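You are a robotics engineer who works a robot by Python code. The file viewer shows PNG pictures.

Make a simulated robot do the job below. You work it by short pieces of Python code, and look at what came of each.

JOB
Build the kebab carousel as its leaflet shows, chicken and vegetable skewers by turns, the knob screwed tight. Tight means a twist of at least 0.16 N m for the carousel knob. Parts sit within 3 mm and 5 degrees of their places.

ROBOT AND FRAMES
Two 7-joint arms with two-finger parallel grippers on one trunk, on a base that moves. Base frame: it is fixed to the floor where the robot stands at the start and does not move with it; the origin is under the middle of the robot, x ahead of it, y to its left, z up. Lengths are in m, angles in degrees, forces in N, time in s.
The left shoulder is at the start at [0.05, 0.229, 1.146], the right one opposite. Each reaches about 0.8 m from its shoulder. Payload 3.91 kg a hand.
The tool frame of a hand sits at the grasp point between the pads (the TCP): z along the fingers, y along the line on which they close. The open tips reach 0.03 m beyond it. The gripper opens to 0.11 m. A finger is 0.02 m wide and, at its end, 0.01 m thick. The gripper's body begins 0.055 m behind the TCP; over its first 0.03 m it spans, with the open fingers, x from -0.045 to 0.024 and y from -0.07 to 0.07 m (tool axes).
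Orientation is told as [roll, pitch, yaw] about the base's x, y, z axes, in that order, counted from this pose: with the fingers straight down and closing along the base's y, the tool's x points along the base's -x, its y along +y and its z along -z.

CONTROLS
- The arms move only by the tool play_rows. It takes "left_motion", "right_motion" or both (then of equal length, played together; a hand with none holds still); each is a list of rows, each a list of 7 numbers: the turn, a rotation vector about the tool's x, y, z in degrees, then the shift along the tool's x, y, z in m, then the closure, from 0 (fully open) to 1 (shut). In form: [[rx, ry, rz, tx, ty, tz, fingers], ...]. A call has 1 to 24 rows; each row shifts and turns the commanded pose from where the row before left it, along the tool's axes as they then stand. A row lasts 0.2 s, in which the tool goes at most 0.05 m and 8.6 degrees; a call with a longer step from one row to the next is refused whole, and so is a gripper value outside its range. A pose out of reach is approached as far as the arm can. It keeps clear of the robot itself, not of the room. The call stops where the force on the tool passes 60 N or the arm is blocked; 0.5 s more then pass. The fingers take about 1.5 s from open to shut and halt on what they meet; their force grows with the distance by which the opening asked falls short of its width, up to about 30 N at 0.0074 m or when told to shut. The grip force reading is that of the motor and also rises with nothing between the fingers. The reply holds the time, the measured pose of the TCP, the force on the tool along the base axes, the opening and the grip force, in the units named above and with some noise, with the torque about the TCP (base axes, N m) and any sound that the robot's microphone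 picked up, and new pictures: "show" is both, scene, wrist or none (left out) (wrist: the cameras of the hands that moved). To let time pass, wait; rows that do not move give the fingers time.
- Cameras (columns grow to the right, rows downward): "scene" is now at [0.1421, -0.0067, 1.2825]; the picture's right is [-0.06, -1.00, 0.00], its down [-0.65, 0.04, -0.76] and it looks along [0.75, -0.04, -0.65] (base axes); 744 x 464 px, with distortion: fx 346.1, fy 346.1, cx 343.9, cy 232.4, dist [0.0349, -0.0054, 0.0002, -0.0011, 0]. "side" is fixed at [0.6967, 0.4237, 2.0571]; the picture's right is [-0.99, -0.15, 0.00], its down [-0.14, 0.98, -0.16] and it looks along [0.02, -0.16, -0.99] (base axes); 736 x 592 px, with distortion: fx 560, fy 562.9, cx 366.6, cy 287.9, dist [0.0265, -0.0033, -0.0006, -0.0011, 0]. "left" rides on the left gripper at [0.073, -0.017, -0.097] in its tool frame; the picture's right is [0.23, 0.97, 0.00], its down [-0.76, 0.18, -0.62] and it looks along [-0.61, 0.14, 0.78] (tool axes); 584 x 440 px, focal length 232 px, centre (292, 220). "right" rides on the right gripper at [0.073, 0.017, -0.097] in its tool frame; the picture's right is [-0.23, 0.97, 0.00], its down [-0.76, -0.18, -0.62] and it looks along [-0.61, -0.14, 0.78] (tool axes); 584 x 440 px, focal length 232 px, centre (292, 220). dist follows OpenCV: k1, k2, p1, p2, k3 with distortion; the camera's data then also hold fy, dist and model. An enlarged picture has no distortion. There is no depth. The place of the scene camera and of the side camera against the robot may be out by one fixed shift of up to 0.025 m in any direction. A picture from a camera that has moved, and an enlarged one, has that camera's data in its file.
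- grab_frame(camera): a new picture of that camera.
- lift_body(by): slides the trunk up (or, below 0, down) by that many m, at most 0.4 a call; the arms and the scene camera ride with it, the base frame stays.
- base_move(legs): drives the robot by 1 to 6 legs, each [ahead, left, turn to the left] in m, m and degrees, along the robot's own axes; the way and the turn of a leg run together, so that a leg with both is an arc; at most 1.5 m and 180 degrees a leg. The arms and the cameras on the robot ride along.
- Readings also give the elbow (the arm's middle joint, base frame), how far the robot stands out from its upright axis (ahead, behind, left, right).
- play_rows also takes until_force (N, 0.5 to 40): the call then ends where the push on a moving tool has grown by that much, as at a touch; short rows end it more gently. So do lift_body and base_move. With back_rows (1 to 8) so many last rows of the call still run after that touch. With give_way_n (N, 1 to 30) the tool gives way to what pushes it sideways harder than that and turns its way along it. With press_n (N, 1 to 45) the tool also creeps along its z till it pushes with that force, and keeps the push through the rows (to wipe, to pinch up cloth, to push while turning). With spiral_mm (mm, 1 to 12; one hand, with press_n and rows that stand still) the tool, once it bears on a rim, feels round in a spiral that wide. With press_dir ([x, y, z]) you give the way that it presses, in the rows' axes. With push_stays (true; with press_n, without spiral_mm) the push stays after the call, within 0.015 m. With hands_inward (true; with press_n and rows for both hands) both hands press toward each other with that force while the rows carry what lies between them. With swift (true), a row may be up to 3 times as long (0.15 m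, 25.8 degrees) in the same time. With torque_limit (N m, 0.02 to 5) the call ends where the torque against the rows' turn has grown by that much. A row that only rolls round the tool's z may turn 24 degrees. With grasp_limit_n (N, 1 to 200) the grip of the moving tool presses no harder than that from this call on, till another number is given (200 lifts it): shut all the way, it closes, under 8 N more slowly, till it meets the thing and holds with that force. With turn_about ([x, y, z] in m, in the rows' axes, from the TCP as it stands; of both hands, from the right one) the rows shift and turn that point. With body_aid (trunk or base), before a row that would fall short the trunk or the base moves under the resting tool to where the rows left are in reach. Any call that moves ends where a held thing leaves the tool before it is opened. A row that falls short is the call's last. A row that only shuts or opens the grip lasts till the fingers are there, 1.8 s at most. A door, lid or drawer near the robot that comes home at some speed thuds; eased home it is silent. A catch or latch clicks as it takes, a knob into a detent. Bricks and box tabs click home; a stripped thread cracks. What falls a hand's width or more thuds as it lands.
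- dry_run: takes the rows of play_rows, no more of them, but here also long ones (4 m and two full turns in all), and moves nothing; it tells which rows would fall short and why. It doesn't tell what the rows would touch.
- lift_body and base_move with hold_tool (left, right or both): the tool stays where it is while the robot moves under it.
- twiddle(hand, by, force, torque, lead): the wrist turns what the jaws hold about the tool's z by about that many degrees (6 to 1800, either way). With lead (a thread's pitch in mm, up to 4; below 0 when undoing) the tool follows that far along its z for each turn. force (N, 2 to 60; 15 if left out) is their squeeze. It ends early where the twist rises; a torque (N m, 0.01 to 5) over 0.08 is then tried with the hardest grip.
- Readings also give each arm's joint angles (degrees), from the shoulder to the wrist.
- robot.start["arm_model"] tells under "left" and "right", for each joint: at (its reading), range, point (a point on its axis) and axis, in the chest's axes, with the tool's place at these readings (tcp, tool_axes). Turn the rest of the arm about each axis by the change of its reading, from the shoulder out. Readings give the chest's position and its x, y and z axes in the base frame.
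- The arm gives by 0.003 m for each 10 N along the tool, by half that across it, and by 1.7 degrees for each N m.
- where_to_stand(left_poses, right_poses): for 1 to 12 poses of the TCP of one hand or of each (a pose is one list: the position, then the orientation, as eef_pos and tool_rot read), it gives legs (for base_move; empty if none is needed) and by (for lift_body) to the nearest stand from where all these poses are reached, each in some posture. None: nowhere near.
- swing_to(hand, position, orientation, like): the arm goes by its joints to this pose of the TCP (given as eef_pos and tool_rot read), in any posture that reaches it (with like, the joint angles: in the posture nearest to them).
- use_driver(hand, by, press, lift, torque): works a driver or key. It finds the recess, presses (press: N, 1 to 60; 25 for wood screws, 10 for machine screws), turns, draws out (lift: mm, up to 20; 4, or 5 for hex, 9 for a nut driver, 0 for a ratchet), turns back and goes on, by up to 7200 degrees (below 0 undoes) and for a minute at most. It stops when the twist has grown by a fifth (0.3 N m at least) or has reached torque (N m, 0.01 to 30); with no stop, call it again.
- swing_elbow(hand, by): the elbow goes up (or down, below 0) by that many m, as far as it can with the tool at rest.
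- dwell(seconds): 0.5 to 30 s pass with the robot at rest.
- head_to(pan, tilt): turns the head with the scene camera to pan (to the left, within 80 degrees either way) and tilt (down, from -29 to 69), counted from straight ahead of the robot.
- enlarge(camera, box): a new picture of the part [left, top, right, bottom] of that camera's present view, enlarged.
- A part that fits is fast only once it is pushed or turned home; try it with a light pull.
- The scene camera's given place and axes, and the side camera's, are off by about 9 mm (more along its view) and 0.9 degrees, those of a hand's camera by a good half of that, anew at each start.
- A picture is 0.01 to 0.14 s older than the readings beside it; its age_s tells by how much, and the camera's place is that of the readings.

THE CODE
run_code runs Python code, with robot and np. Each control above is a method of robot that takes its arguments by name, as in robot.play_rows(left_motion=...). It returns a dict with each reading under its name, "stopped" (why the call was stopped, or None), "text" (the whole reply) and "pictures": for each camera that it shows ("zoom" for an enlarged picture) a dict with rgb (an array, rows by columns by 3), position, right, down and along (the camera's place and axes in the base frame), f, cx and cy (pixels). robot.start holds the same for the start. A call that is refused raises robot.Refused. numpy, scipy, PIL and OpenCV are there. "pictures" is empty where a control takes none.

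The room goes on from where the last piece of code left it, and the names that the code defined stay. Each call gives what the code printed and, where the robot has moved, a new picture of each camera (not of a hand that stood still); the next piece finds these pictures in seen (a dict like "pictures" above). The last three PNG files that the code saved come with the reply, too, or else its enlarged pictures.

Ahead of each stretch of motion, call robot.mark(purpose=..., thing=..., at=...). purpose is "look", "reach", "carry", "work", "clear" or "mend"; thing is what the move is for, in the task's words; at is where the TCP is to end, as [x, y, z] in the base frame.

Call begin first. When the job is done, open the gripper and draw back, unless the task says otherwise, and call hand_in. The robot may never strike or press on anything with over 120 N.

Request:
begin()

```text
The code runs in /workdir/runs/start0.
t: 0.0
left_eef_pos: [0.4991, 0.1909, 1.1168]
left_tool_rot: [0.0, 0.1, 0.1]
left_force: [0.5, 0.5, 0.0]
left_ft_torque: [-0.02, -0.01, 0.0]
left_grip_width: 0.1101
left_finger_force: 0.1
left_joint angles: [101.8, 36.3, -78.0, 84.7, -81.8, 109.6, -129.0]
left_elbow: [0.3059, 0.3987, 1.2039]
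right_eef_pos: [0.3205, -0.1484, 1.1751]
right_tool_rot: [0.0, 0.0, 0.1]
right_force: [0.7, 0.5, 0.0]
right_ft_torque: [-0.02, 0.01, 0.0]
right_grip_width: 0.1101
right_finger_force: 0.1
right_joint angles: [107.3, 40.0, -64.3, 116.1, -59.2, 115.2, -93.7]
right_elbow: [0.2867, -0.4153, 1.2279]
trunk travel left (down, up): [-0.366, 0.137]
robot x, y, heading: [-0.0027, -0.0002, -0.0]
stands out: [0.546, 0.295, 0.465, 0.483]
chest position: [0.0003, 0.0001, 1.1448]
chest axes: [[1.0, 0.0, 0.0], [0.0, 1.0, 0.0], [0.0, 0.0, 1.0]]
head pan, tilt: [-3.4, 40.9]
at 0 s; pictures: scene, right, left, side
```

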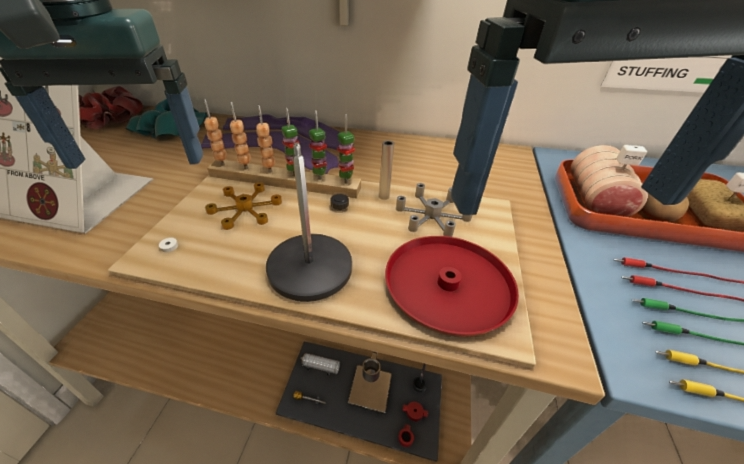

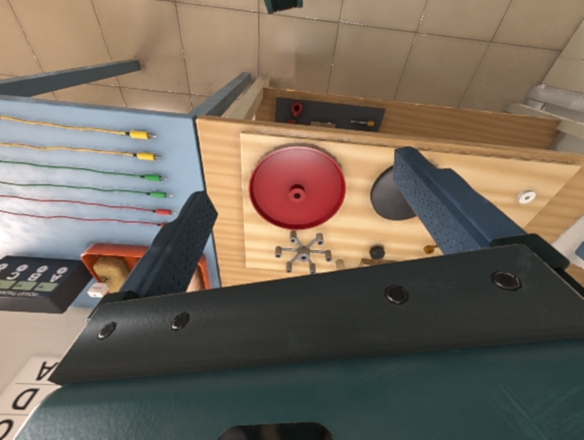

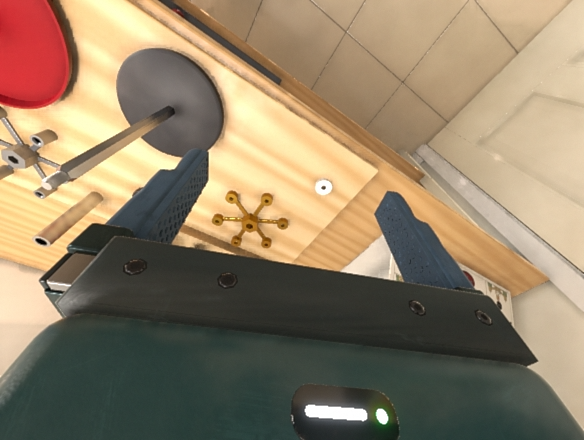

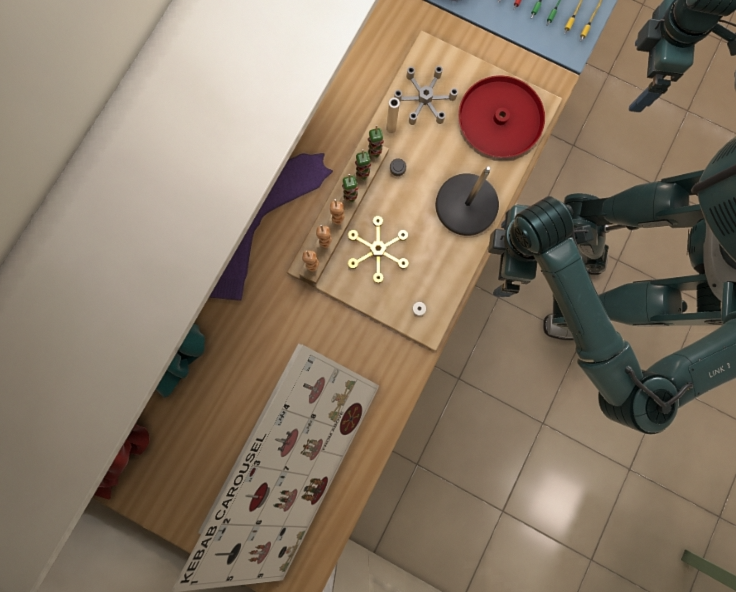

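```python
from PIL import Image
import cv2
print(robot.start.keys())
print({k:(v if k!='rgb' else v.shape) for k,v in robot.start['pictures']['side'].items()})
r=robot.enlarge(camera='side', box=[170,335,390,592])
z=r['pictures']['zoom']; print({k:(v if k!='rgb' else v.shape) for k,v in z.items()})
im=Image.fromarray(z['rgb']); im.rotate(-63,expand=True,resample=Image.BICUBIC).resize((1600,1600)).save('leaf.png') if False else im.rotate(-63,expand=True,resample=Image.BICUBIC).save('leaf.png')
print(robot.start['arm_model'])
```

```text
dict_keys(['stopped', 'text', 't', 'left_eef_pos', 'left_tool_rot', 'left_force', 'left_ft_torque', 'left_grip_width', 'left_finger_force', 'left_joint angles', 'left_elbow', 'right_eef_pos', 'right_tool_rot', 'right_force', 'right_ft_torque', 'right_grip_width', 'right_finger_force', 'right_joint angles', 'right_elbow', 'trunk travel left (down, up)', 'robot x, y, heading', 'stands out', 'chest position', 'chest axes', 'head pan, tilt', 'pictures', 'arm_model'])
{'position': array([0.6967, 0.4237, 2.0571]), 'right': array([-0.9892, -0.1464,  0.    ]), 'down': array([-0.1445,  0.9763, -0.1608]), 'along': array([ 0.0235, -0.1591, -0.987 ]), 'f': 560.0, 'cx': 366.6, 'cy': 287.9, 'fy': 562.9, 'dist': array([ 0.0265, -0.0033, -0.0006, -0.0011,  0.    ]), 'model': 'radial', 'age_s': 0.028, 'rgb': (592, 736, 3)}
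{'position': array([0.6967, 0.4237, 2.0571]), 'right': array([-0.9892, -0.1464,  0.    ]), 'down': array([-0.1445,  0.9763, -0.1608]), 'along': array([ 0.0235, -0.1591, -0.987 ]), 'f': 1298.6, 'cx': 567.7, 'cy': -108.4, 'age_s': 0.028, 'rgb': (589, 736, 3)}
{'left': {'at': [101.8, 36.3, -78.01, 84.72, -81.77, 109.59, -129.05], 'range': [[-66.0, 170.0], [-23.0, 147.0], [-147.0, 147.0], [2.0, 144.0], [-164.0, 164.0], [-115.0, 115.0], [-172.0, 172.0]], 'point': [[0.05, 0.1646, 0.0], [0.05, 0.229, 0.0], [0.1234, 0.2841, 0.0153], [0.305, 0.3968, 0.0575], [0.3769, 0.3399, 0.0925], [0.4982, 0.1908, 0.1609], [0.4982, 0.1908, 0.1059]], 'axis': [[0.0, -1.0, 0.0], [-0.2046, 0.0, 0.9789], [-0.7889, -0.592, -0.1649], [0.3205, -0.1675, -0.9323], [-0.5946, 0.7306, -0.3357], [0.7756, 0.6312, -0.0003], [0.0, 0.0005, 1.0]], 'slides': [False, False, False, False, False, False, False], 'tcp': [0.4982, 0.1907, -0.0291], 'tool_axes': [[-1.0, -0.0016, 0.0], [-0.0016, 1.0, -0.0005], [0.0, -0.0005, -1.0]]}, 'right': {'at': [107.31, 39.96, -64.32, 116.11, -59.22, 115.16, -93.67], 'range': [[-66.0, 170.0], [-23.0, 147.0], [-147.0, 147.0], [2.0, 144.0], [-164.0, 164.0], [-115.0, 115.0], [-172.0, 172.0]], 'point': [[0.05, -0.1646, 0.0], [0.05, -0.229, 0.0], [0.1181, -0.2887, 0.0212], [0.2853, -0.4143, 0.0824], [0.3078, -0.333, 0.1326], [0.3197, -0.1488, 0.2194], [0.3196, -0.1488, 0.1644]], 'axis': [[0.0, -1.0, 0.0], [0.2976, 0.0, -0.9547], [0.7318, -0.6422, 0.2281], [-0.5339, -0.3322, 0.7775], [0.0582, 0.903, 0.4257], [-0.9979, 0.0642, 0.0003], [-0.0002, 0.0006, -1.0]], 'slides': [False, False, False, False, False, False, False], 'tcp': [0.3196, -0.1487, 0.0294], 'tool_axes': [[-1.0, 0.0001, 0.0002], [0.0001, 1.0, 0.0006], [-0.0002, 0.0006, -1.0]]}}
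at 0 s; pictures: leaf.png
```

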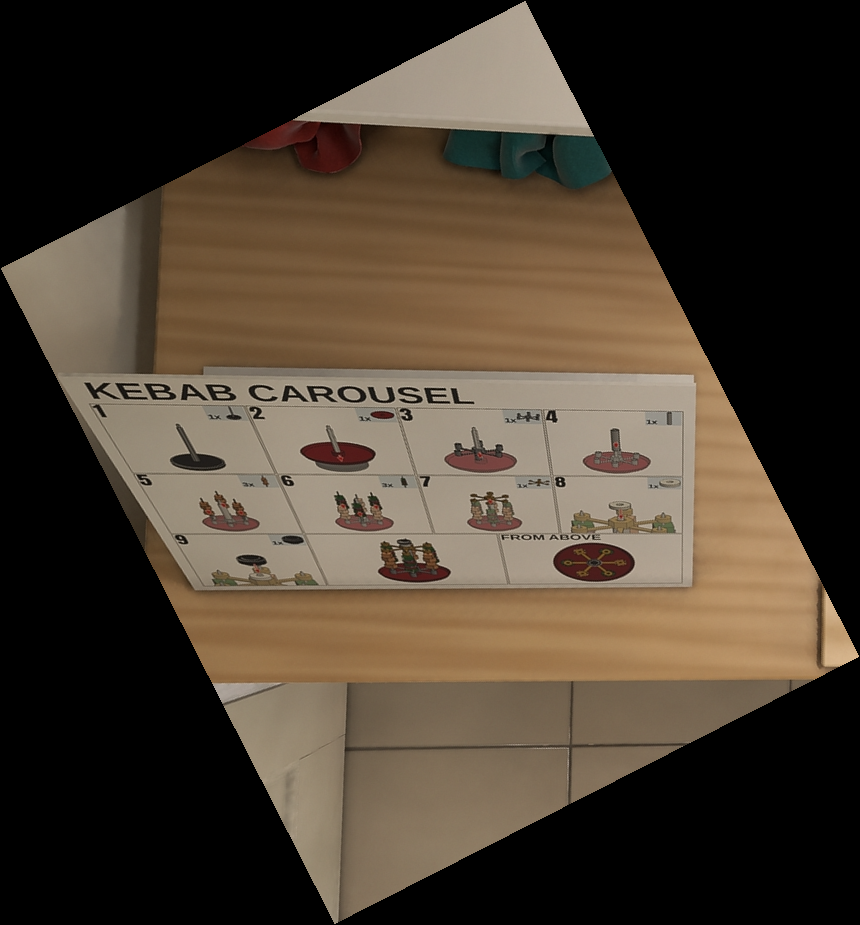

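```python
def cam_axes(p): return np.array([p['right'],p['down'],p['along']],float)
def proj(p,X):
    X=np.atleast_2d(np.array(X,float)); c=(X-p['position'])@cam_axes(p).T
    x=c[:,0]/c[:,2]; y=c[:,1]/c[:,2]
    if 'dist' in p and p['dist'] is not None:
        k1,k2,p1,p2,k3=p['dist']; r2=x*x+y*y; k=1+k1*r2+k2*r2**2+k3*r2**3
        x,y=x*k+2*p1*x*y+p2*(r2+2*x*x), y*k+p1*(r2+2*y*y)+2*p2*x*y
    return np.c_[p['f']*x+p['cx'],p.get('fy',p['f'])*y+p['cy']]
def ray(p,u,v):
    fy=p.get('fy',p['f'])
    if 'dist' in p and p['dist'] is not None:
        K=np.array([[p['f'],0,p['cx']],[0,fy,p['cy']],[0,0,1]])
        x,y=cv2.undistortPoints(np.array([[[u,v]]],float),K,np.array(p['dist'],float)).ravel()
    else: x,y=(u-p['cx'])/p['f'],(v-p['cy'])/fy
    d=np.array([x,y,1])@cam_axes(p); return d/np.linalg.norm(d)
def onz(p,u,v,z):
    d=ray(p,u,v); return p['position']+d*(z-p['position'][2])/d[2]
def tri(obs):
    A=np.zeros((3,3)); b=np.zeros(3)
    for p,u,v in obs:
        d=ray(p,u,v); M=np.eye(3)-np.outer(d,d); A+=M; b+=M@p['position']
    X=np.linalg.solve(A,b)
    return X,[round(float(np.linalg.norm(np.cross(X-p['position'],ray(p,u,v)))),4) for p,u,v in obs]
def mosaic(cam,box,S=6):
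    base=robot.grab_frame(camera=cam)['pictures'][cam]
    H,W=base['rgb'].shape[:2]
    w,h=int(W/S),int(H/S)
    f=base['f']*S
    out=dict(base); out.pop('dist',None); out.pop('fy',None); out.pop('model',None)
    out['f']=f; out['cx']=(base['cx']-box[0])*S; out['cy']=(base['cy']-box[1])*S
    OW,OH=int((box[2]-box[0])*S),int((box[3]-box[1])*S)
    img=np.zeros((OH,OW,3),np.uint8)
    nx=max(1,int(np.ceil((box[2]-box[0]-8)/(w-8)))); ny=max(1,int(np.ceil((box[3]-box[1]-8)/(h-8))))
    for x0 in np.linspace(box[0],max(box[0],box[2]-w),nx):
        for y0 in np.linspace(box[1],max(box[1],box[3]-h),ny):
            x0=int(min(round(x0),W-w)); y0=int(min(round(y0),H-h))
            z=robot.enlarge(camera=cam,box=[x0,y0,x0+w,y0+h])['pictures']['zoom']
            s=f/z['f']; sy=f/z.get('fy',z['f'])
            M=np.array([[s,0,out['cx']-s*z['cx']],[0,sy,out['cy']-sy*z['cy']]])
            t=cv2.warpAffine(z['rgb'],M,(OW,OH),flags=cv2.INTER_CUBIC,borderMode=cv2.BORDER_REPLICATE)
            m=cv2.warpAffine(np.ones(z['rgb'].shape[:2],np.uint8),M,(OW,OH),flags=cv2.INTER_NEAREST)>0
            img[m]=t[m]
    out['rgb']=img
    return out
def save(a,name): Image.fromarray(a if isinstance(a,np.ndarray) else a['rgb']).save(name)
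L=mosaic('side',[170,335,390,592])
src=np.float32([[175,589],[301,344],[379,386],[278,581]]) 
src=(src-[170,335])*6
src=np.float32([[(168-170)*6,(605-335)*6],src[1],src[2],src[3]])
Hm=cv2.getPerspectiveTransform(np.float32(src),np.float32([[0,0],[1800,0],[1800,1200],[0,1200]]))
R=cv2.warpPerspective(L['rgb'],Hm,(1850,1250),flags=cv2.INTER_CUBIC)
save(np.clip(R*1.35,0,255).astype(np.uint8),'leaf.png')
```

```text
at 0 s; pictures: leaf.png
```

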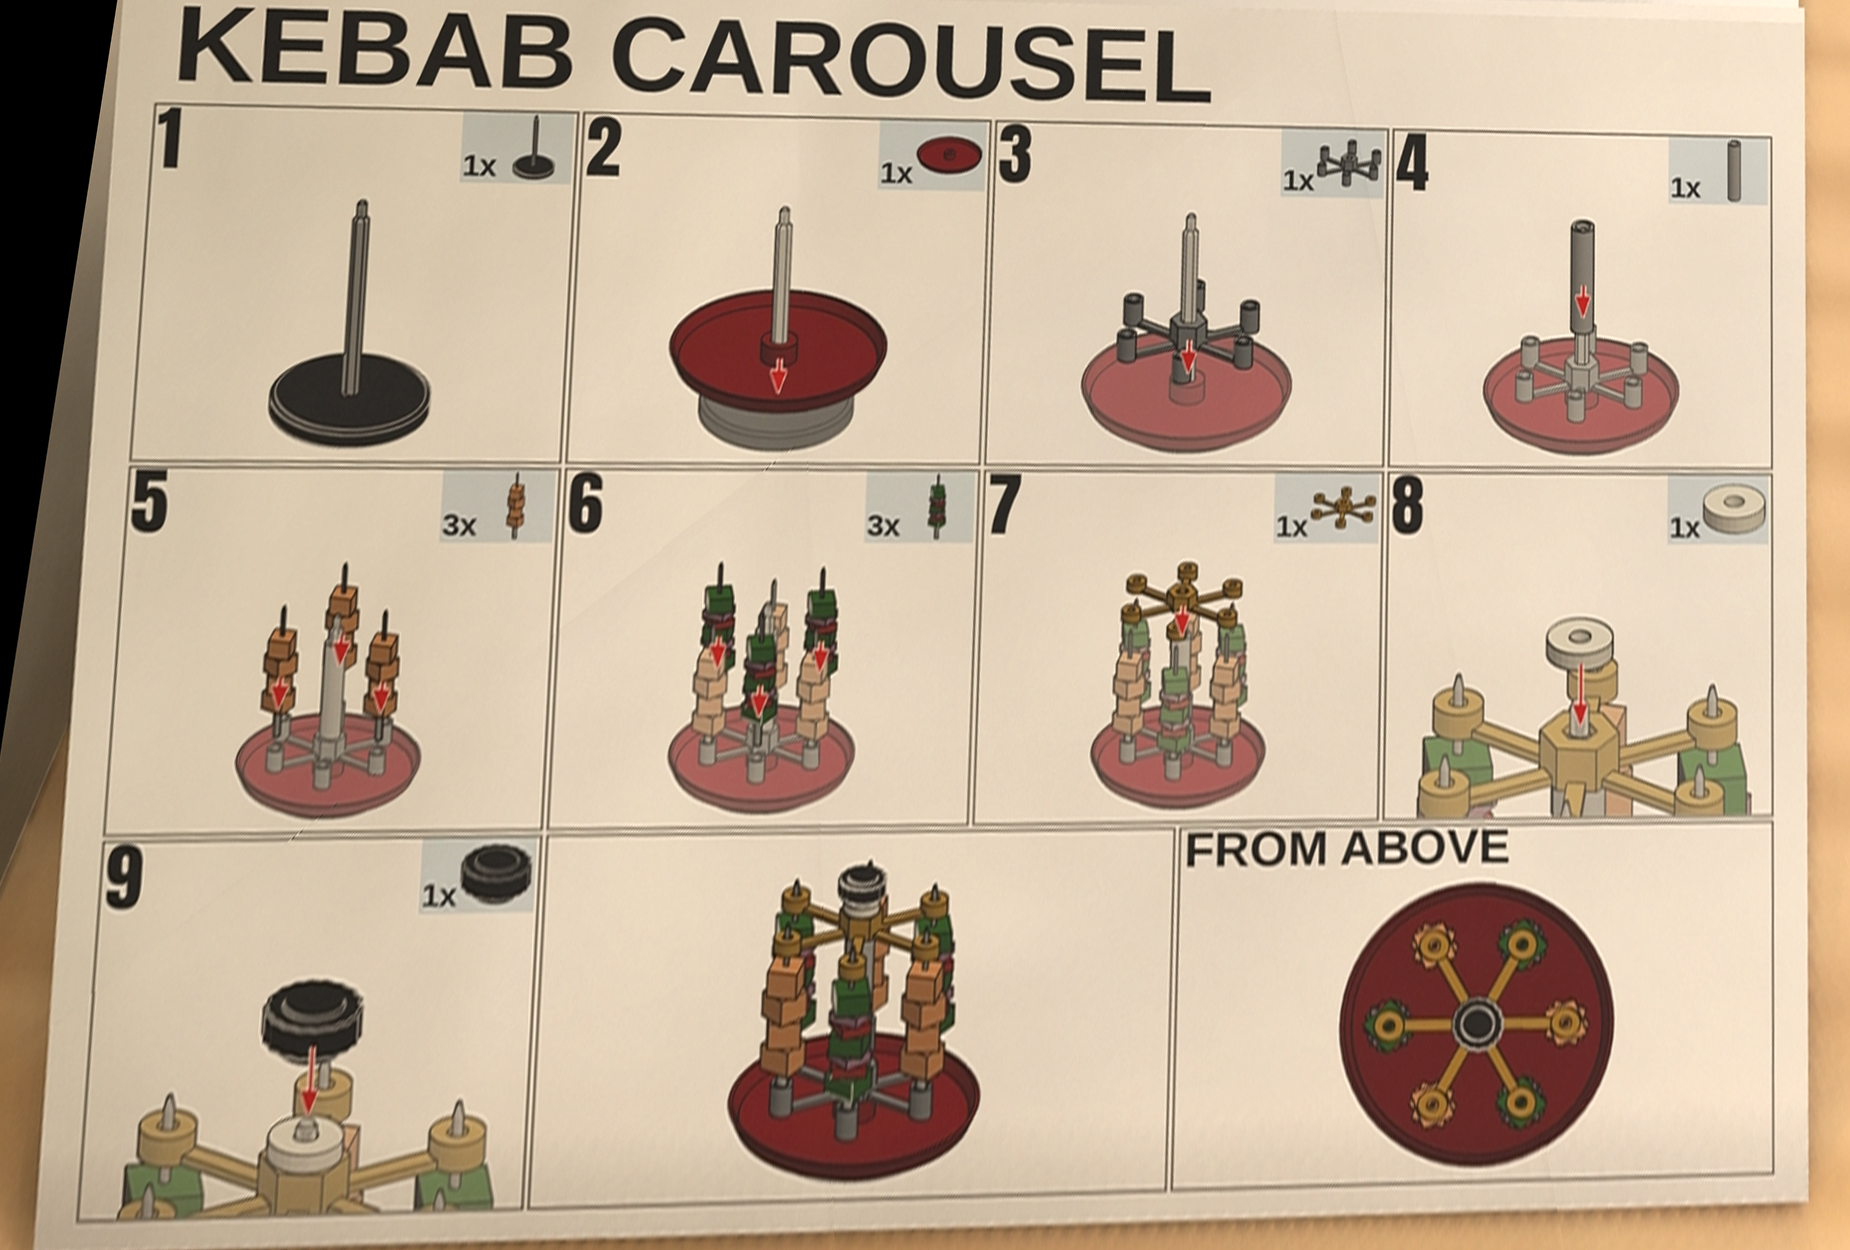

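```python
S0=mosaic('side',[280,20,570,360]); save(S0,'side0.png')
C0=mosaic('scene',[150,90,530,345],S=5); save(C0,'scene0.png')
print({k:v for k,v in C0.items() if k!='rgb'})
```

```text
{'position': array([ 0.1421, -0.0067,  1.2825]), 'right': array([-0.0592, -0.9982,  0.    ]), 'down': array([-0.6532,  0.0388, -0.7562]), 'along': array([ 0.7548, -0.0448, -0.6544]), 'f': 1730.5, 'cx': 969.4999999999999, 'cy': 712.0, 'age_s': 0.031}
at 0 s; pictures: scene0.png
```

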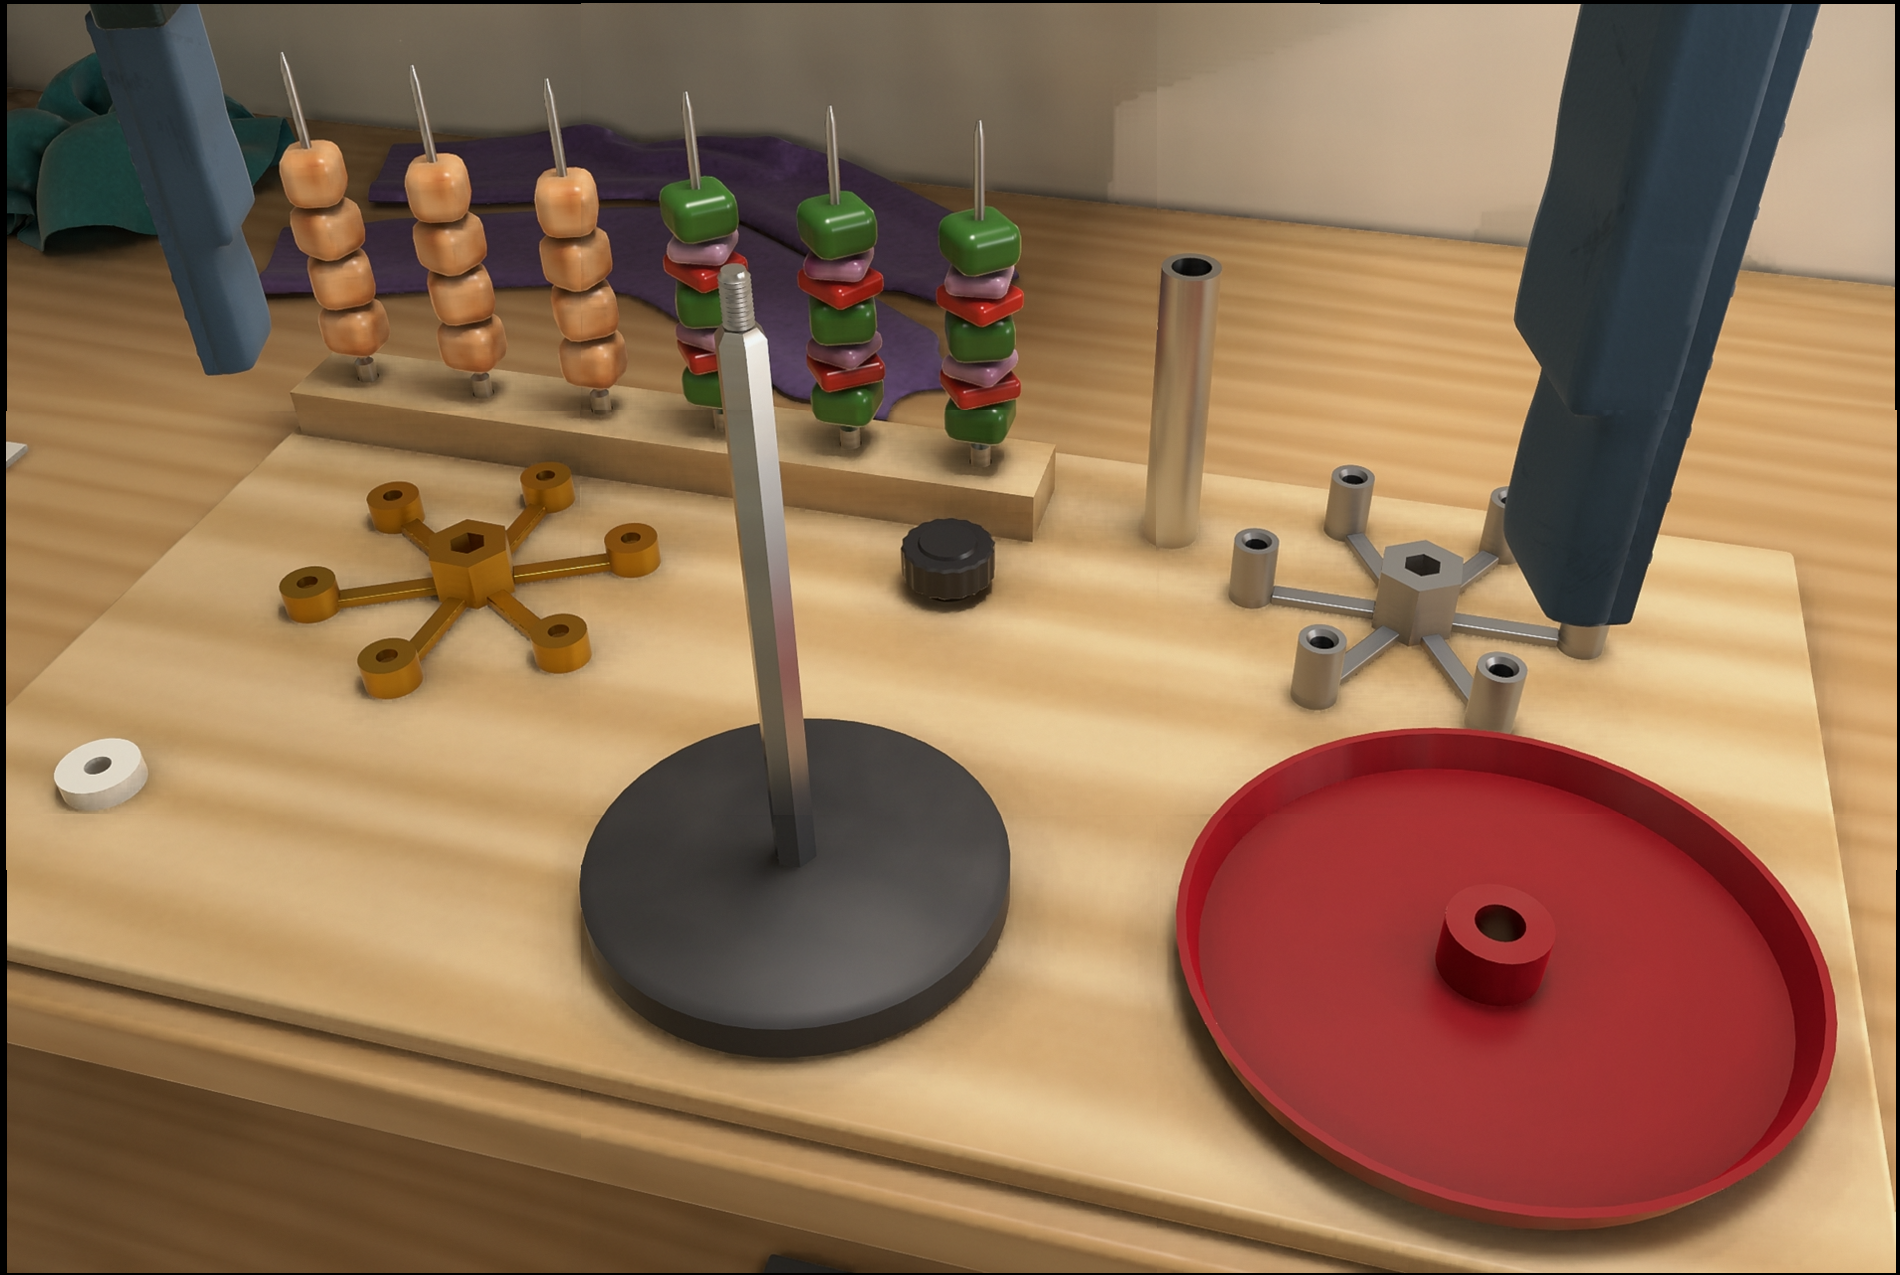

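View /workdir/runs/start0/side0.png

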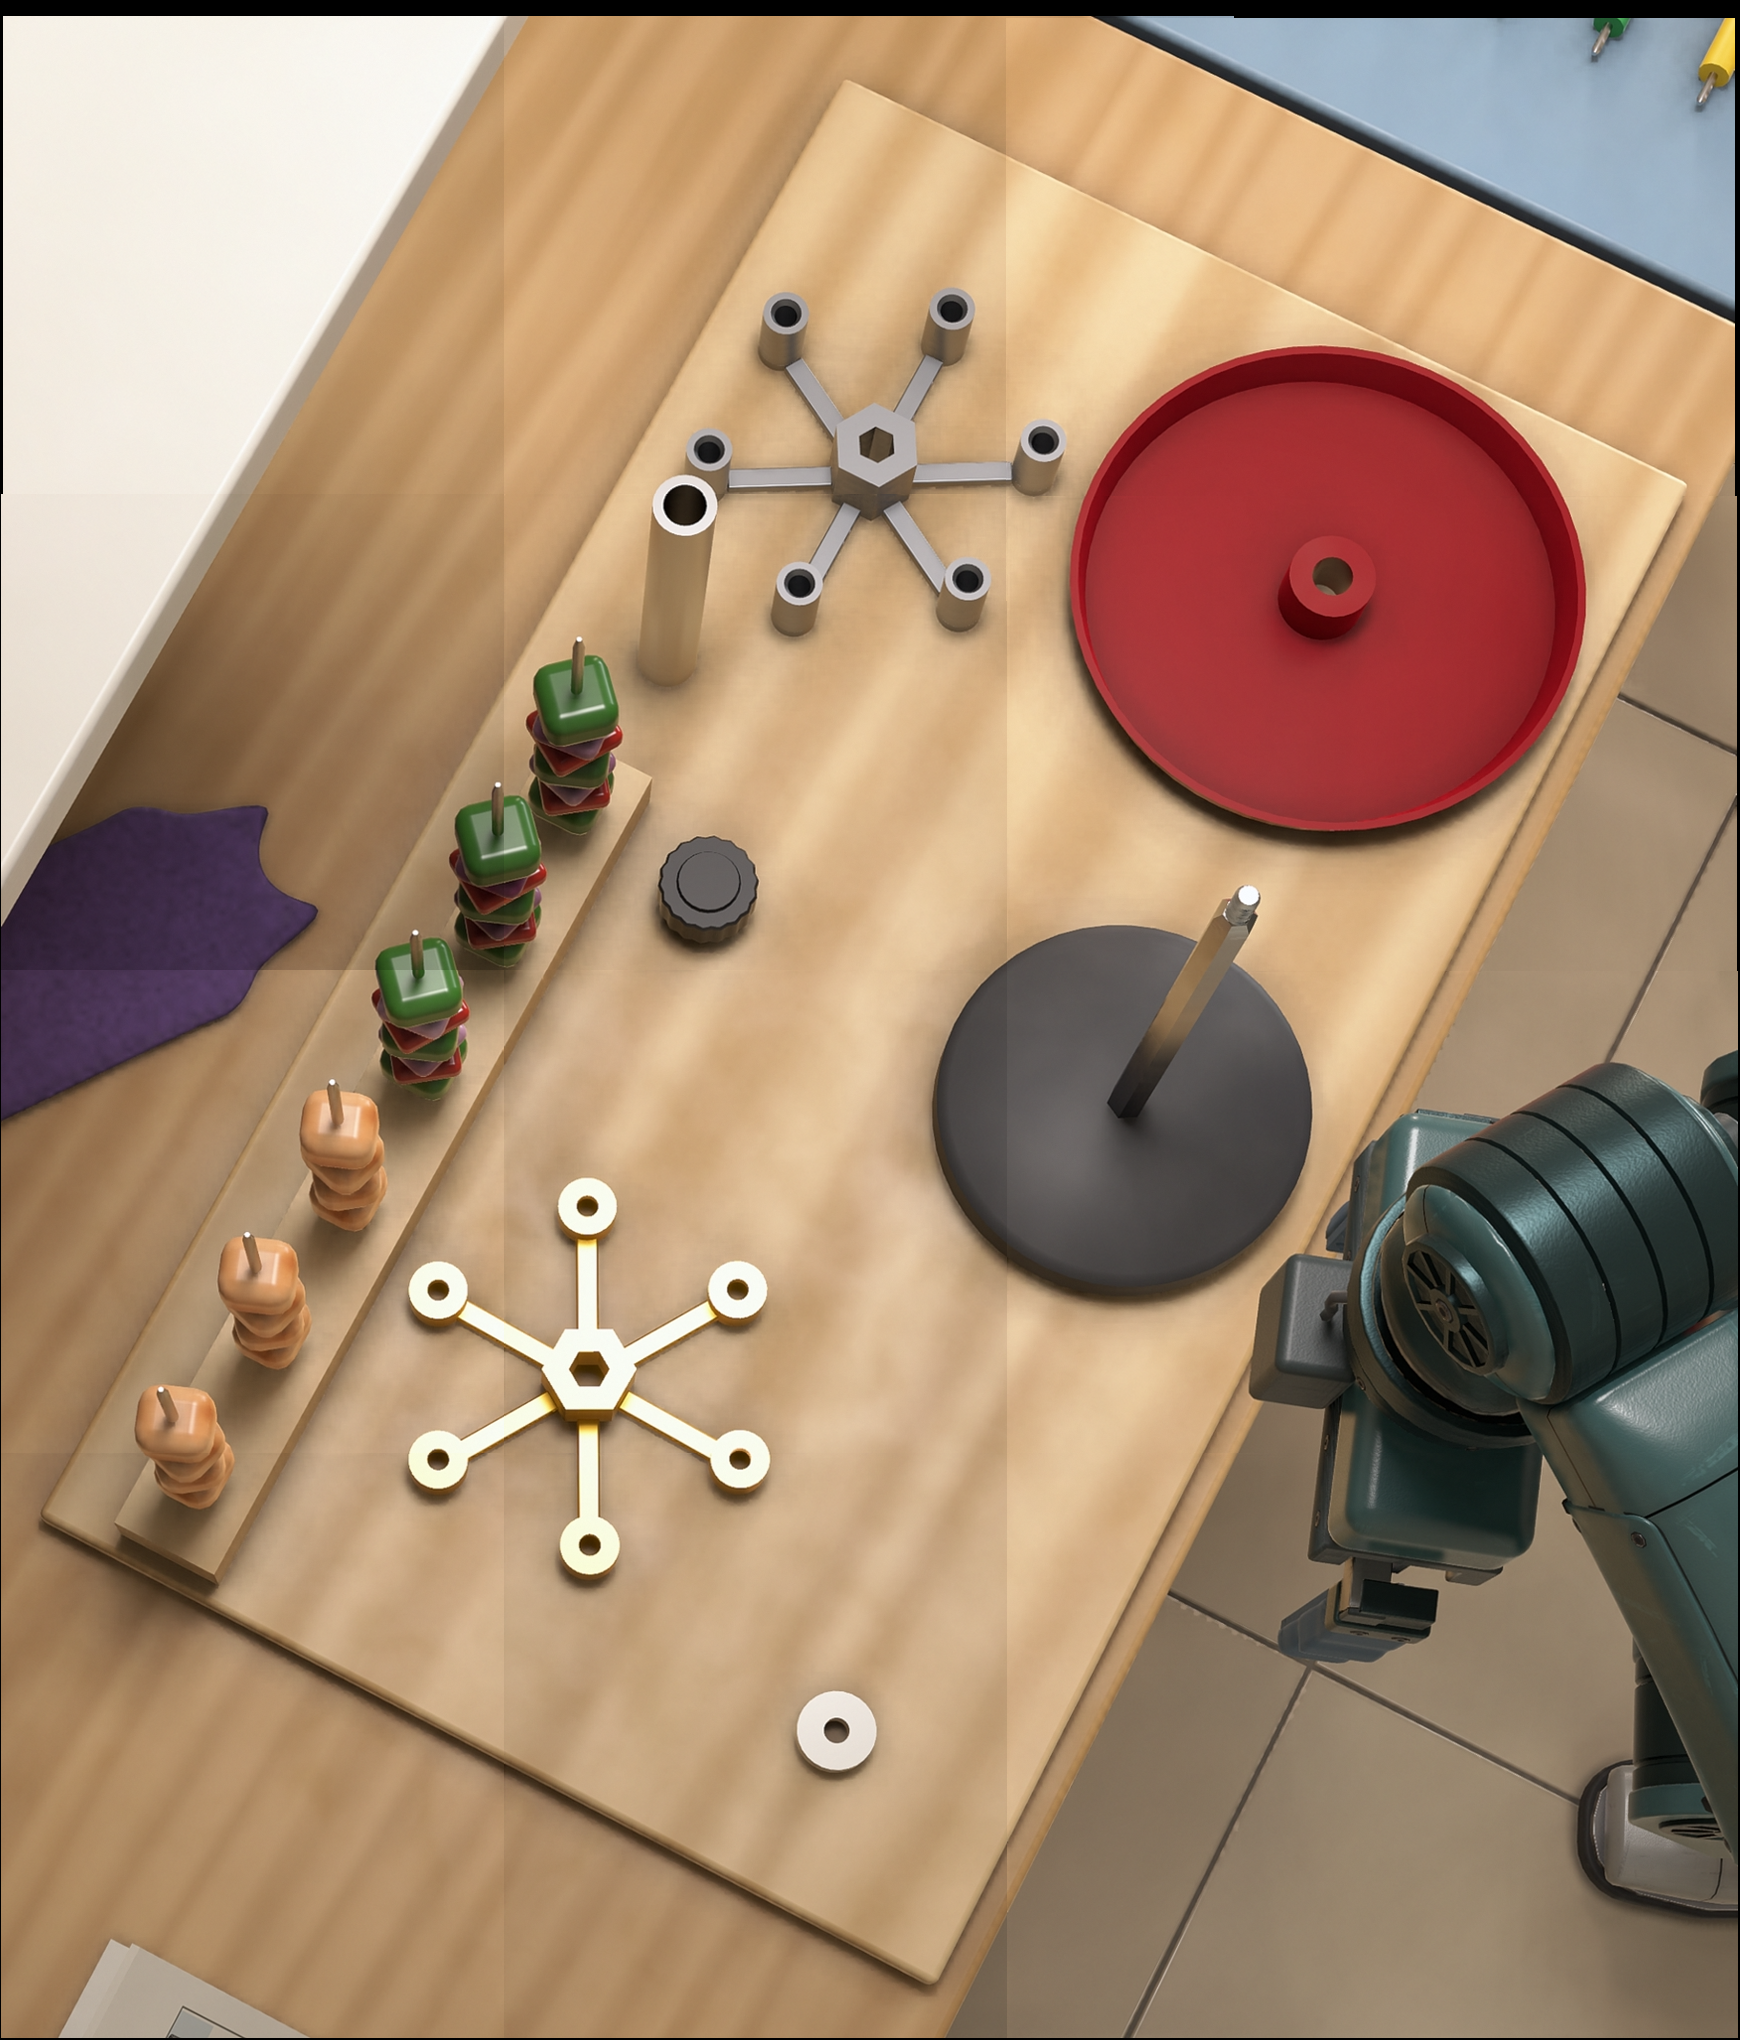

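```python
L0=mosaic('left',[0,20,350,270],S=5); save(L0,'left0.png')
R0=mosaic('right',[235,125,555,285],S=6); save(R0,'right0.png')
print({k:v for k,v in L0.items() if k!='rgb'});print({k:v for k,v in R0.items() if k!='rgb'})
```

```text
{'position': array([0.4245, 0.1731, 1.2135]), 'right': array([-2.288e-01,  9.735e-01, -4.000e-04]), 'down': array([0.7604, 0.179 , 0.6244]), 'along': array([ 0.6079,  0.1426, -0.7812]), 'f': 1162.5, 'cx': 1460.0, 'cy': 1000.0, 'age_s': 0.016}
{'position': array([ 0.2472, -0.131 ,  1.2735]), 'right': array([2.279e-01, 9.737e-01, 6.000e-04]), 'down': array([ 0.762 , -0.1789,  0.6224]), 'along': array([ 0.6061, -0.1413, -0.7827]), 'f': 1395.0, 'cx': 342.0, 'cy': 570.0, 'age_s': 0.018}
at 0 s; pictures: left0.png, right0.png
```

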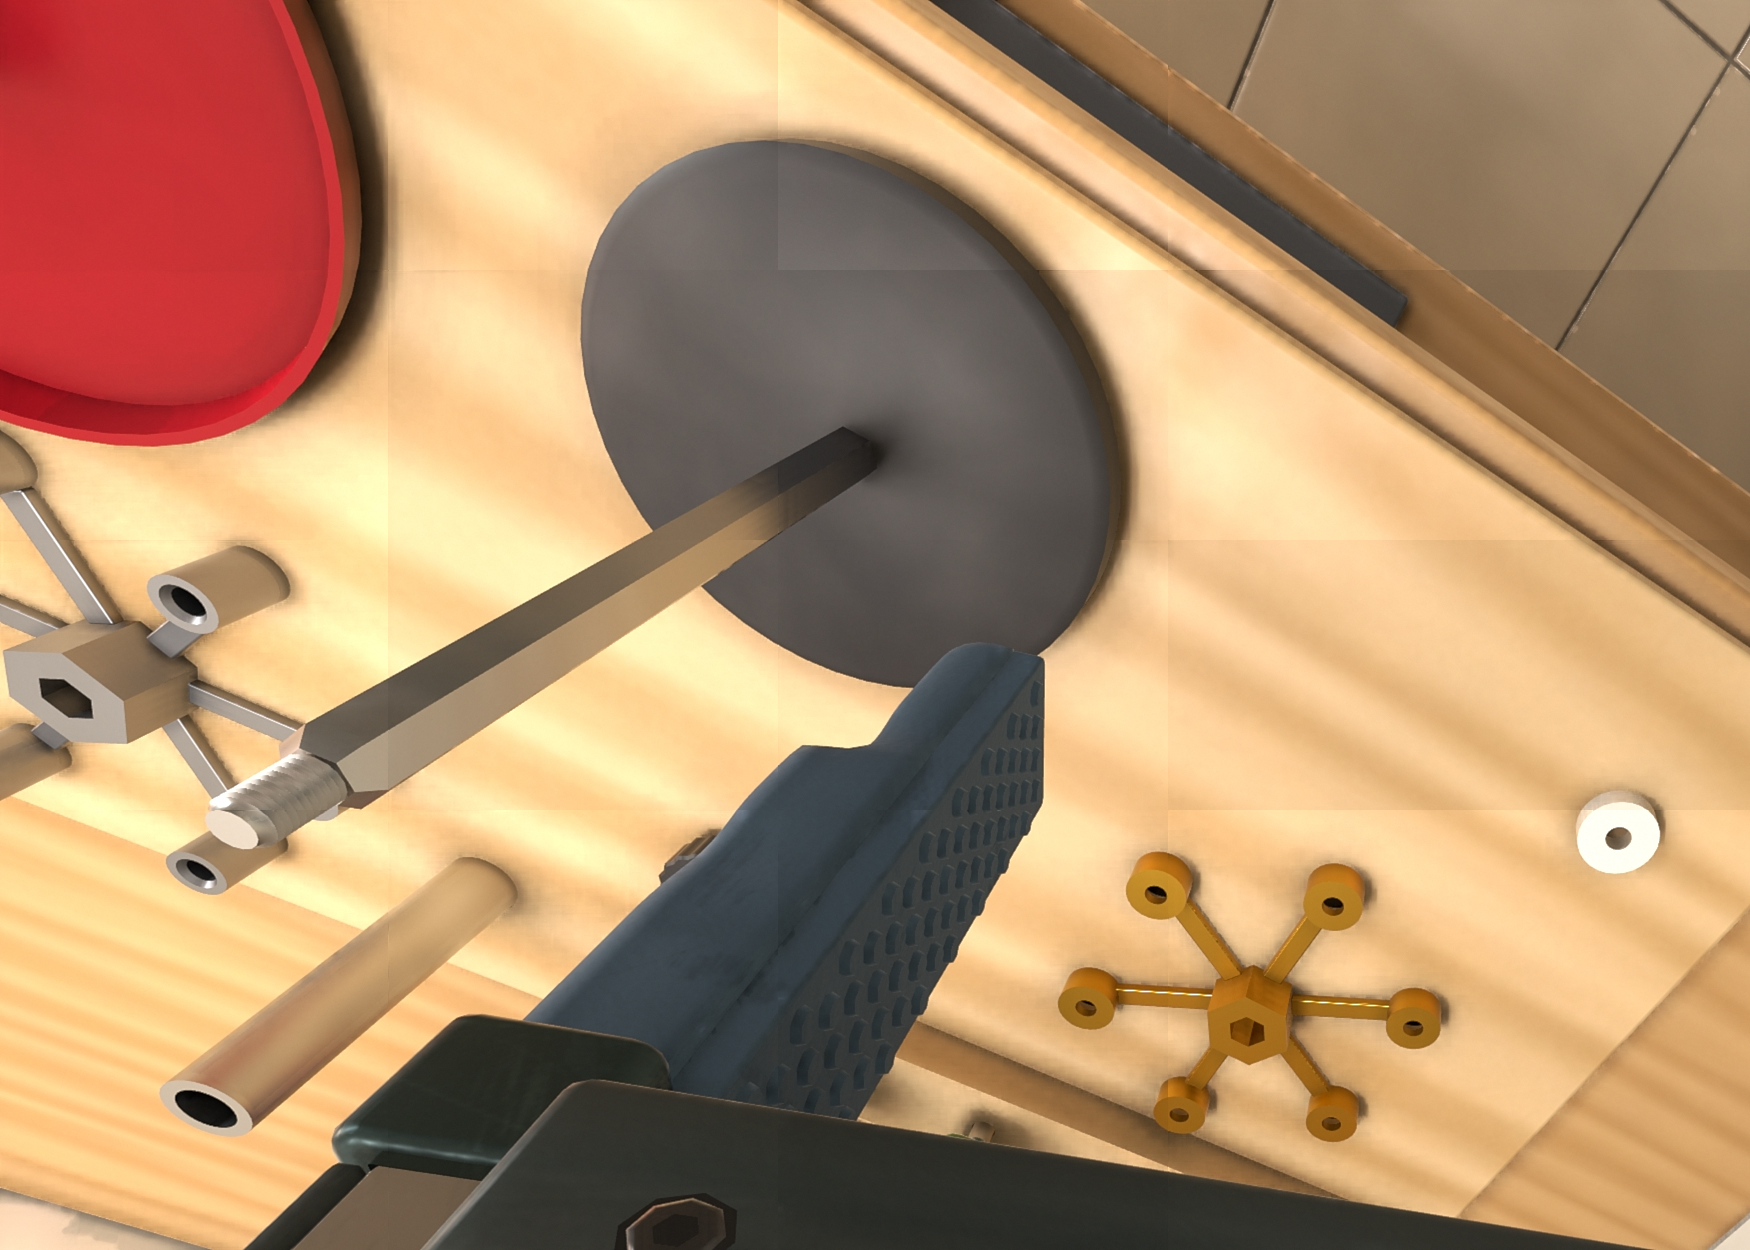

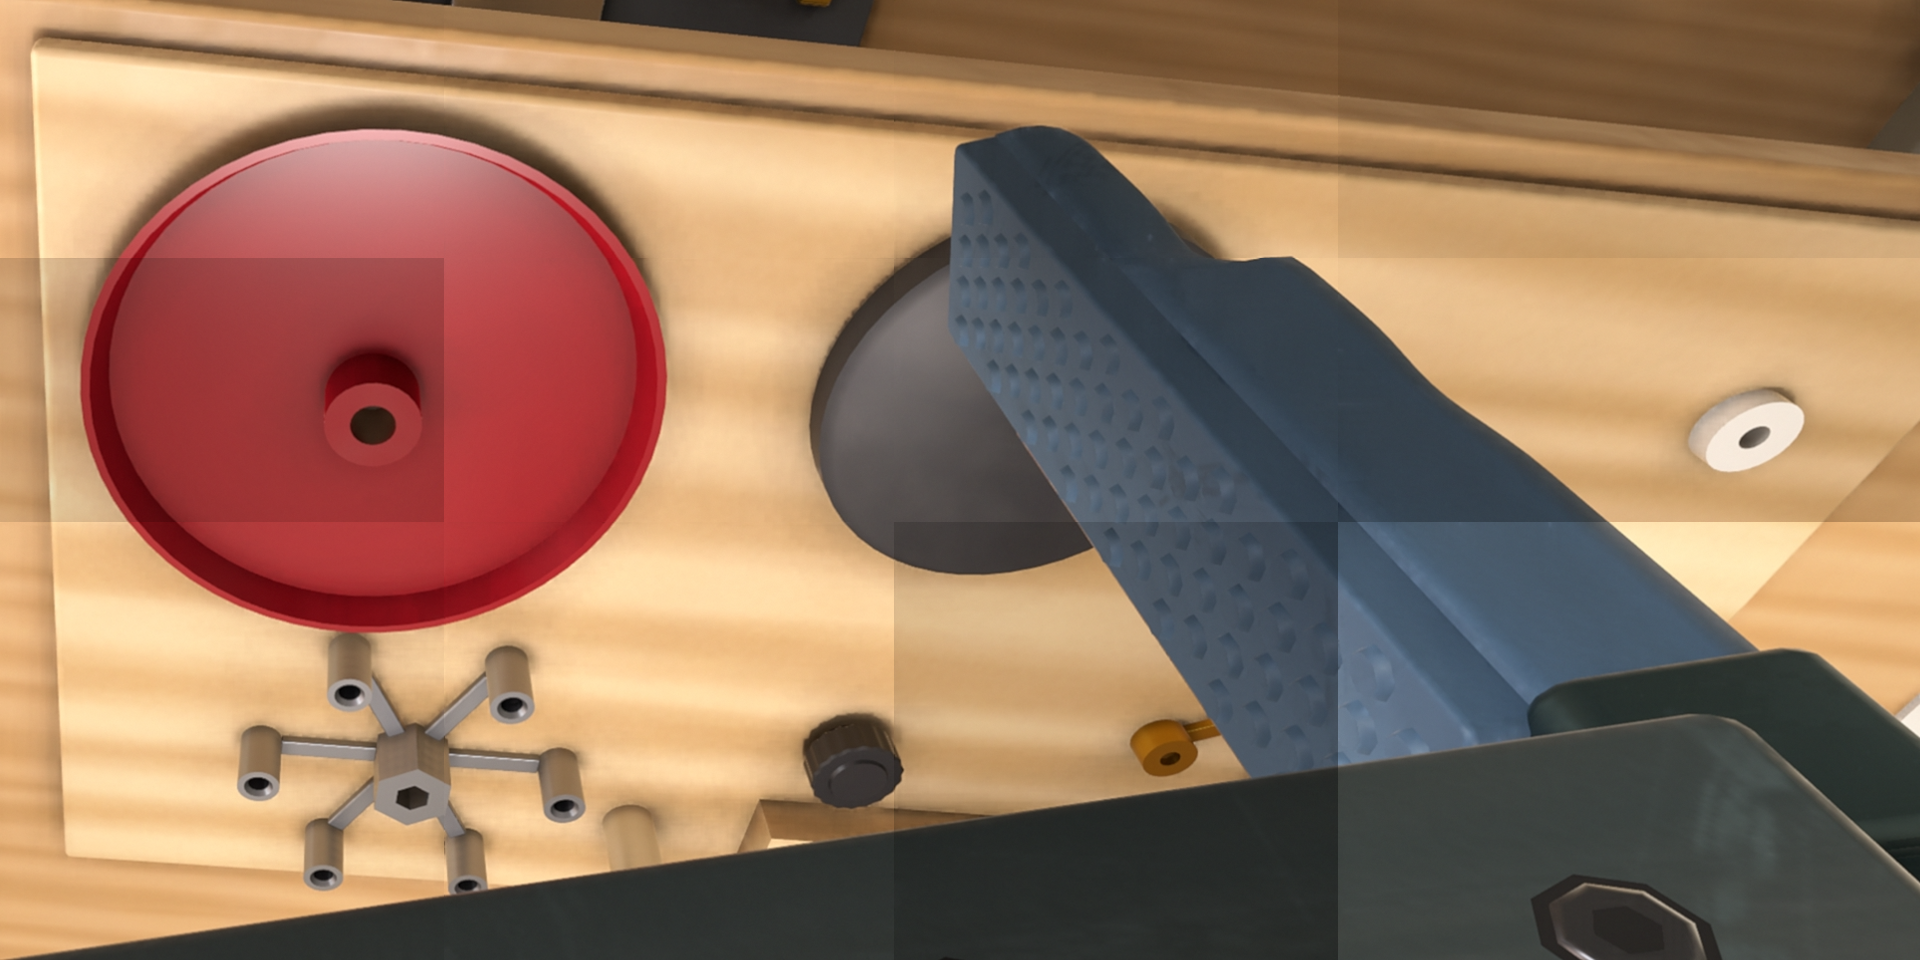

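```python
from scipy.spatial.transform import Rotation as Rot
from scipy.optimize import least_squares
np.set_printoptions(precision=4,suppress=True,linewidth=160)
for i in range(3):
    g=robot.grab_frame(camera='left'); p=g['pictures']['left']; print(p['position'],p['along'],p['f'],p['cx'],p['cy'],[k for k in g.keys()] if i==0 else '')
def meta(p): return {k:v for k,v in p.items() if k!='rgb'}
VIEWS=[]
def addview(name,cam,p,pts): 
    global VIEWS
    VIEWS=[v for v in VIEWS if v['name']!=name]+[dict(name=name,cam=cam,p=meta(p),pts=pts)]
addview('S0','side',S0,dict(g1=(786,315),g2=(952,310),g3=(1043,441),g4=(968,579),g5=(800,584),g6=(709,450),gh=(876,444),tube=(685,505),dish=(1333,576),knob=(709,881),tip=(1248,896),b1=(587,1206),b2=(738,1289),b3=(740,1459),b4=(590,1545),b5=(438,1459),b6=(438,1290),bh=(589,1369),wash=(836,1730),v3=(579,639),v2=(498,785),v1=(415,933),c3=(332,1082),c2=(247,1236),c1=(162,1390),k1=(1686,484),k2=(847,80),rk1=(651,777),rk2=(217,1574)))
addview('C0','scene',C0,dict(g6=(1353,477),g5=(1255,542),g4=(1321,639),g3=(1502,668),gh=(1422,564),tube=(1191,267),dish=(1500,923),knob=(948,539),tip=(734,270),wash=(97,765),b1=(631,538),b2=(561,630),b3=(388,655),b4=(307,581),b5=(393,494),b6=(545,475),bh=(467,542),c1=(282,53),c2=(413,66),c3=(547,79),v1=(686,92),v2=(830,106),v3=(980,121),k2=(1793,552),rk1=(1033,497),rk2=(291,392)))
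addview('L0','left',L0,dict(g4=(183,601),g6=(196,871),gh=(66,697),tube=(206,1108),tip=(232,829),wash=(1618,838),b2=(1156,893),b3=(1333,903),b4=(1413,1026),b5=(1331,1123),b6=(1179,1114),b1=(1086,1007),bh=(1247,1031)))
addview('R0','right',R0,dict(dish=(373,425),g3=(349,694),g4=(512,706),g5=(563,806),g6=(467,886),g1=(323,876),g2=(258,785),gh=(412,798),knob=(857,778),wash=(1754,437),b1=(1170,759),k1=(32,48),k2=(66,855)))
CAL={c:np.zeros(6) for c in ['side','scene','left','right']}
def corr(p,c):
    if isinstance(c,str): c=CAL[c]
    q=dict(p); A=cam_axes(p); U,_,Vt=np.linalg.svd(A); A=U@Vt
    q['position']=p['position']+c[:3]@A
    B=(A.T@Rot.from_rotvec(c[3:6]).as_matrix()).T
    q['right'],q['down'],q['along']=B
    return q
LEVEL=[['g1','g2','g3','g4','g5','g6'],['b1','b2','b3','b4','b5','b6'],['c1','c2','c3','v1','v2','v3'],['k1','k2'],['rk1','rk2']]
PT={}
def BA(verbose=True):
    global PT
    cnt={}
    for v in VIEWS:
        for k in v['pts']: cnt[k]=cnt.get(k,0)+1
    names=[k for k in cnt if cnt[k]>=2]
    cams=list(CAL)
    X0=[PT[k] if k in PT else tri([(corr(v['p'],v['cam']),*v['pts'][k]) for v in VIEWS if k in v['pts']])[0] for k in names]
    nv=len(VIEWS); nc=len(cams)
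    x0=np.r_[np.concatenate([CAL[c] for c in cams]),np.zeros(6*nv),np.ravel(X0)]
    def res(x,det=False):
        r=[];D={}
        P=dict(zip(names,x[6*nc+6*nv:].reshape(-1,3)))
        for i,c in enumerate(cams):
            s=np.array([.003,.003,.004,.005,.005,.005]) if c in('left','right') else np.array([.012,.012,.015,.01,.01,.01])
            r.append(x[6*i:6*i+6]/s)
        for j,v in enumerate(VIEWS):
            i=cams.index(v['cam']); e=x[6*nc+6*j:6*nc+6*j+6]
            r.append(e/np.array([.0002]*3+[.0005]*3))
            q=corr(v['p'],x[6*i:6*i+6]+e); ks=[k for k in v['pts'] if k in P]
            if not ks: continue
            d=proj(q,[P[k] for k in ks])-np.array([v['pts'][k] for k in ks])
            D[v['name']]=dict(zip(ks,np.round(d,1).tolist())); r.append(d.ravel()/1.2)
        for g in LEVEL:
            z=np.array([P[k][2] for k in g if k in P])
            if len(z)>1: r.append((z-z.mean())/.0003)
        return (P,D) if det else np.concatenate(r)
    s=least_squares(res,x0,x_scale=0.001,loss='soft_l1',f_scale=2.5)
    for i,c in enumerate(cams): CAL[c]=s.x[6*i:6*i+6]
    PT,D=res(s.x,True)
    sd=np.sqrt(np.diag(np.linalg.inv(s.jac.T@s.jac)))
    print('cost',s.cost)
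    for i,c in enumerate(cams): print(c,CAL[c],'sd',sd[6*i:6*i+6])
    for n in D: print(n,'rms',round(float(np.sqrt(np.mean(np.square(list(D[n].values()))))),2),{k:d for k,d in D[n].items() if np.hypot(*d)>2.5})
    if verbose:
        for i,k in enumerate(names):
            if verbose is True or k in verbose: print(k,PT[k],sd[6*nc+6*nv+3*i:][:3])
BA()
```

```text
[0.4245 0.1731 1.2135] [ 0.6079  0.1426 -0.7812] 232.5 292.0 220.0 ['stopped', 'text', 'taken', 'pictures']
[0.4245 0.1731 1.2135] [ 0.6079  0.1426 -0.7812] 232.5 292.0 220.0 
[0.4245 0.1731 1.2135] [ 0.6079  0.1426 -0.7812] 232.5 292.0 220.0 
cost 18.639242645377678
side [-0.0116  0.01    0.0104 -0.0014  0.0085 -0.0094] sd [0.0059 0.0038 0.0088 0.0021 0.0031 0.0033]
scene [-0.0042 -0.0015  0.0126 -0.0055 -0.0007  0.0133] sd [0.0025 0.0028 0.0032 0.0026 0.0029 0.0026]
left [ 0.0001  0.0016 -0.0051  0.0031 -0.002  -0.0047] sd [0.0025 0.0024 0.0034 0.0023 0.0028 0.0029]
right [-0.0009 -0.0018  0.0027 -0.0021 -0.004  -0.0003] sd [0.0027 0.0024 0.0031 0.0032 0.003  0.0028]
S0 rms 0.3 {}
C0 rms 0.61 {}
L0 rms 0.43 {}
R0 rms 0.57 {}
g1 [ 0.7015 -0.2487  0.8904] [0.0048 0.0039 0.0052]
g2 [ 0.6409 -0.2604  0.8905] [0.0044 0.0039 0.0052]
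g3 [ 0.6006 -0.214   0.8904] [0.004  0.0035 0.0052]
g4 [ 0.6208 -0.1555  0.8905] [0.0041 0.0031 0.0051]
g5 [ 0.6813 -0.1438  0.8904] [0.0046 0.0031 0.0052]
g6 [ 0.7219 -0.1907  0.8904] [0.005  0.0034 0.0052]
gh [ 0.6616 -0.2023  0.8909] [0.0045 0.0034 0.0052]
tube [ 0.7259 -0.1197  0.9825] [0.0049 0.003  0.0044]
dish [ 0.4879 -0.1798  0.8876] [0.0032 0.0031 0.0052]
knob [ 0.6977 -0.0275  0.8858] [0.0047 0.0026 0.0052]
tip [0.5382 0.0295 1.0824] [0.0034 0.0023 0.0036]
b1 [0.7231 0.0973 0.8772] [0.0049 0.0026 0.0052]
b2 [0.6653 0.1189 0.8771] [0.0045 0.0026 0.0052]
b3 [0.6553 0.1802 0.8771] [0.0044 0.0029 0.0052]
b4 [0.7034 0.2193 0.8772] [0.0048 0.0032 0.0052]
b5 [0.7614 0.1972 0.8772] [0.0053 0.0031 0.0052]
b6 [0.7711 0.1363 0.8772] [0.0054 0.0028 0.0052]
bh [0.7134 0.1583 0.8854] [0.0049 0.0028 0.0052]
wash [0.608  0.2706 0.8736] [0.0041 0.0034 0.0052]
v3 [ 0.752  -0.0448  1.0287] [0.0051 0.0027 0.004 ]
v2 [0.7701 0.0082 1.0288] [0.0053 0.0026 0.004 ]
v1 [0.7883 0.0611 1.0287] [0.0055 0.0026 0.004 ]
c3 [0.8062 0.1138 1.0287] [0.0056 0.0028 0.004 ]
c2 [0.8243 0.1669 1.0287] [0.0058 0.003  0.004 ]
c1 [0.842  0.2197 1.0288] [0.006  0.0033 0.004 ]
k1 [ 0.3557 -0.2501  0.8645] [0.0028 0.0037 0.0056]
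k2 [ 0.6921 -0.3647  0.8645] [0.0049 0.0049 0.0055]
rk1 [ 0.7243 -0.063   0.8866] [0.005  0.0027 0.0052]
rk2 [0.8308 0.2516 0.8867] [0.006  0.0035 0.0052]
at 0 s; pictures: none, as the robot has not moved
```

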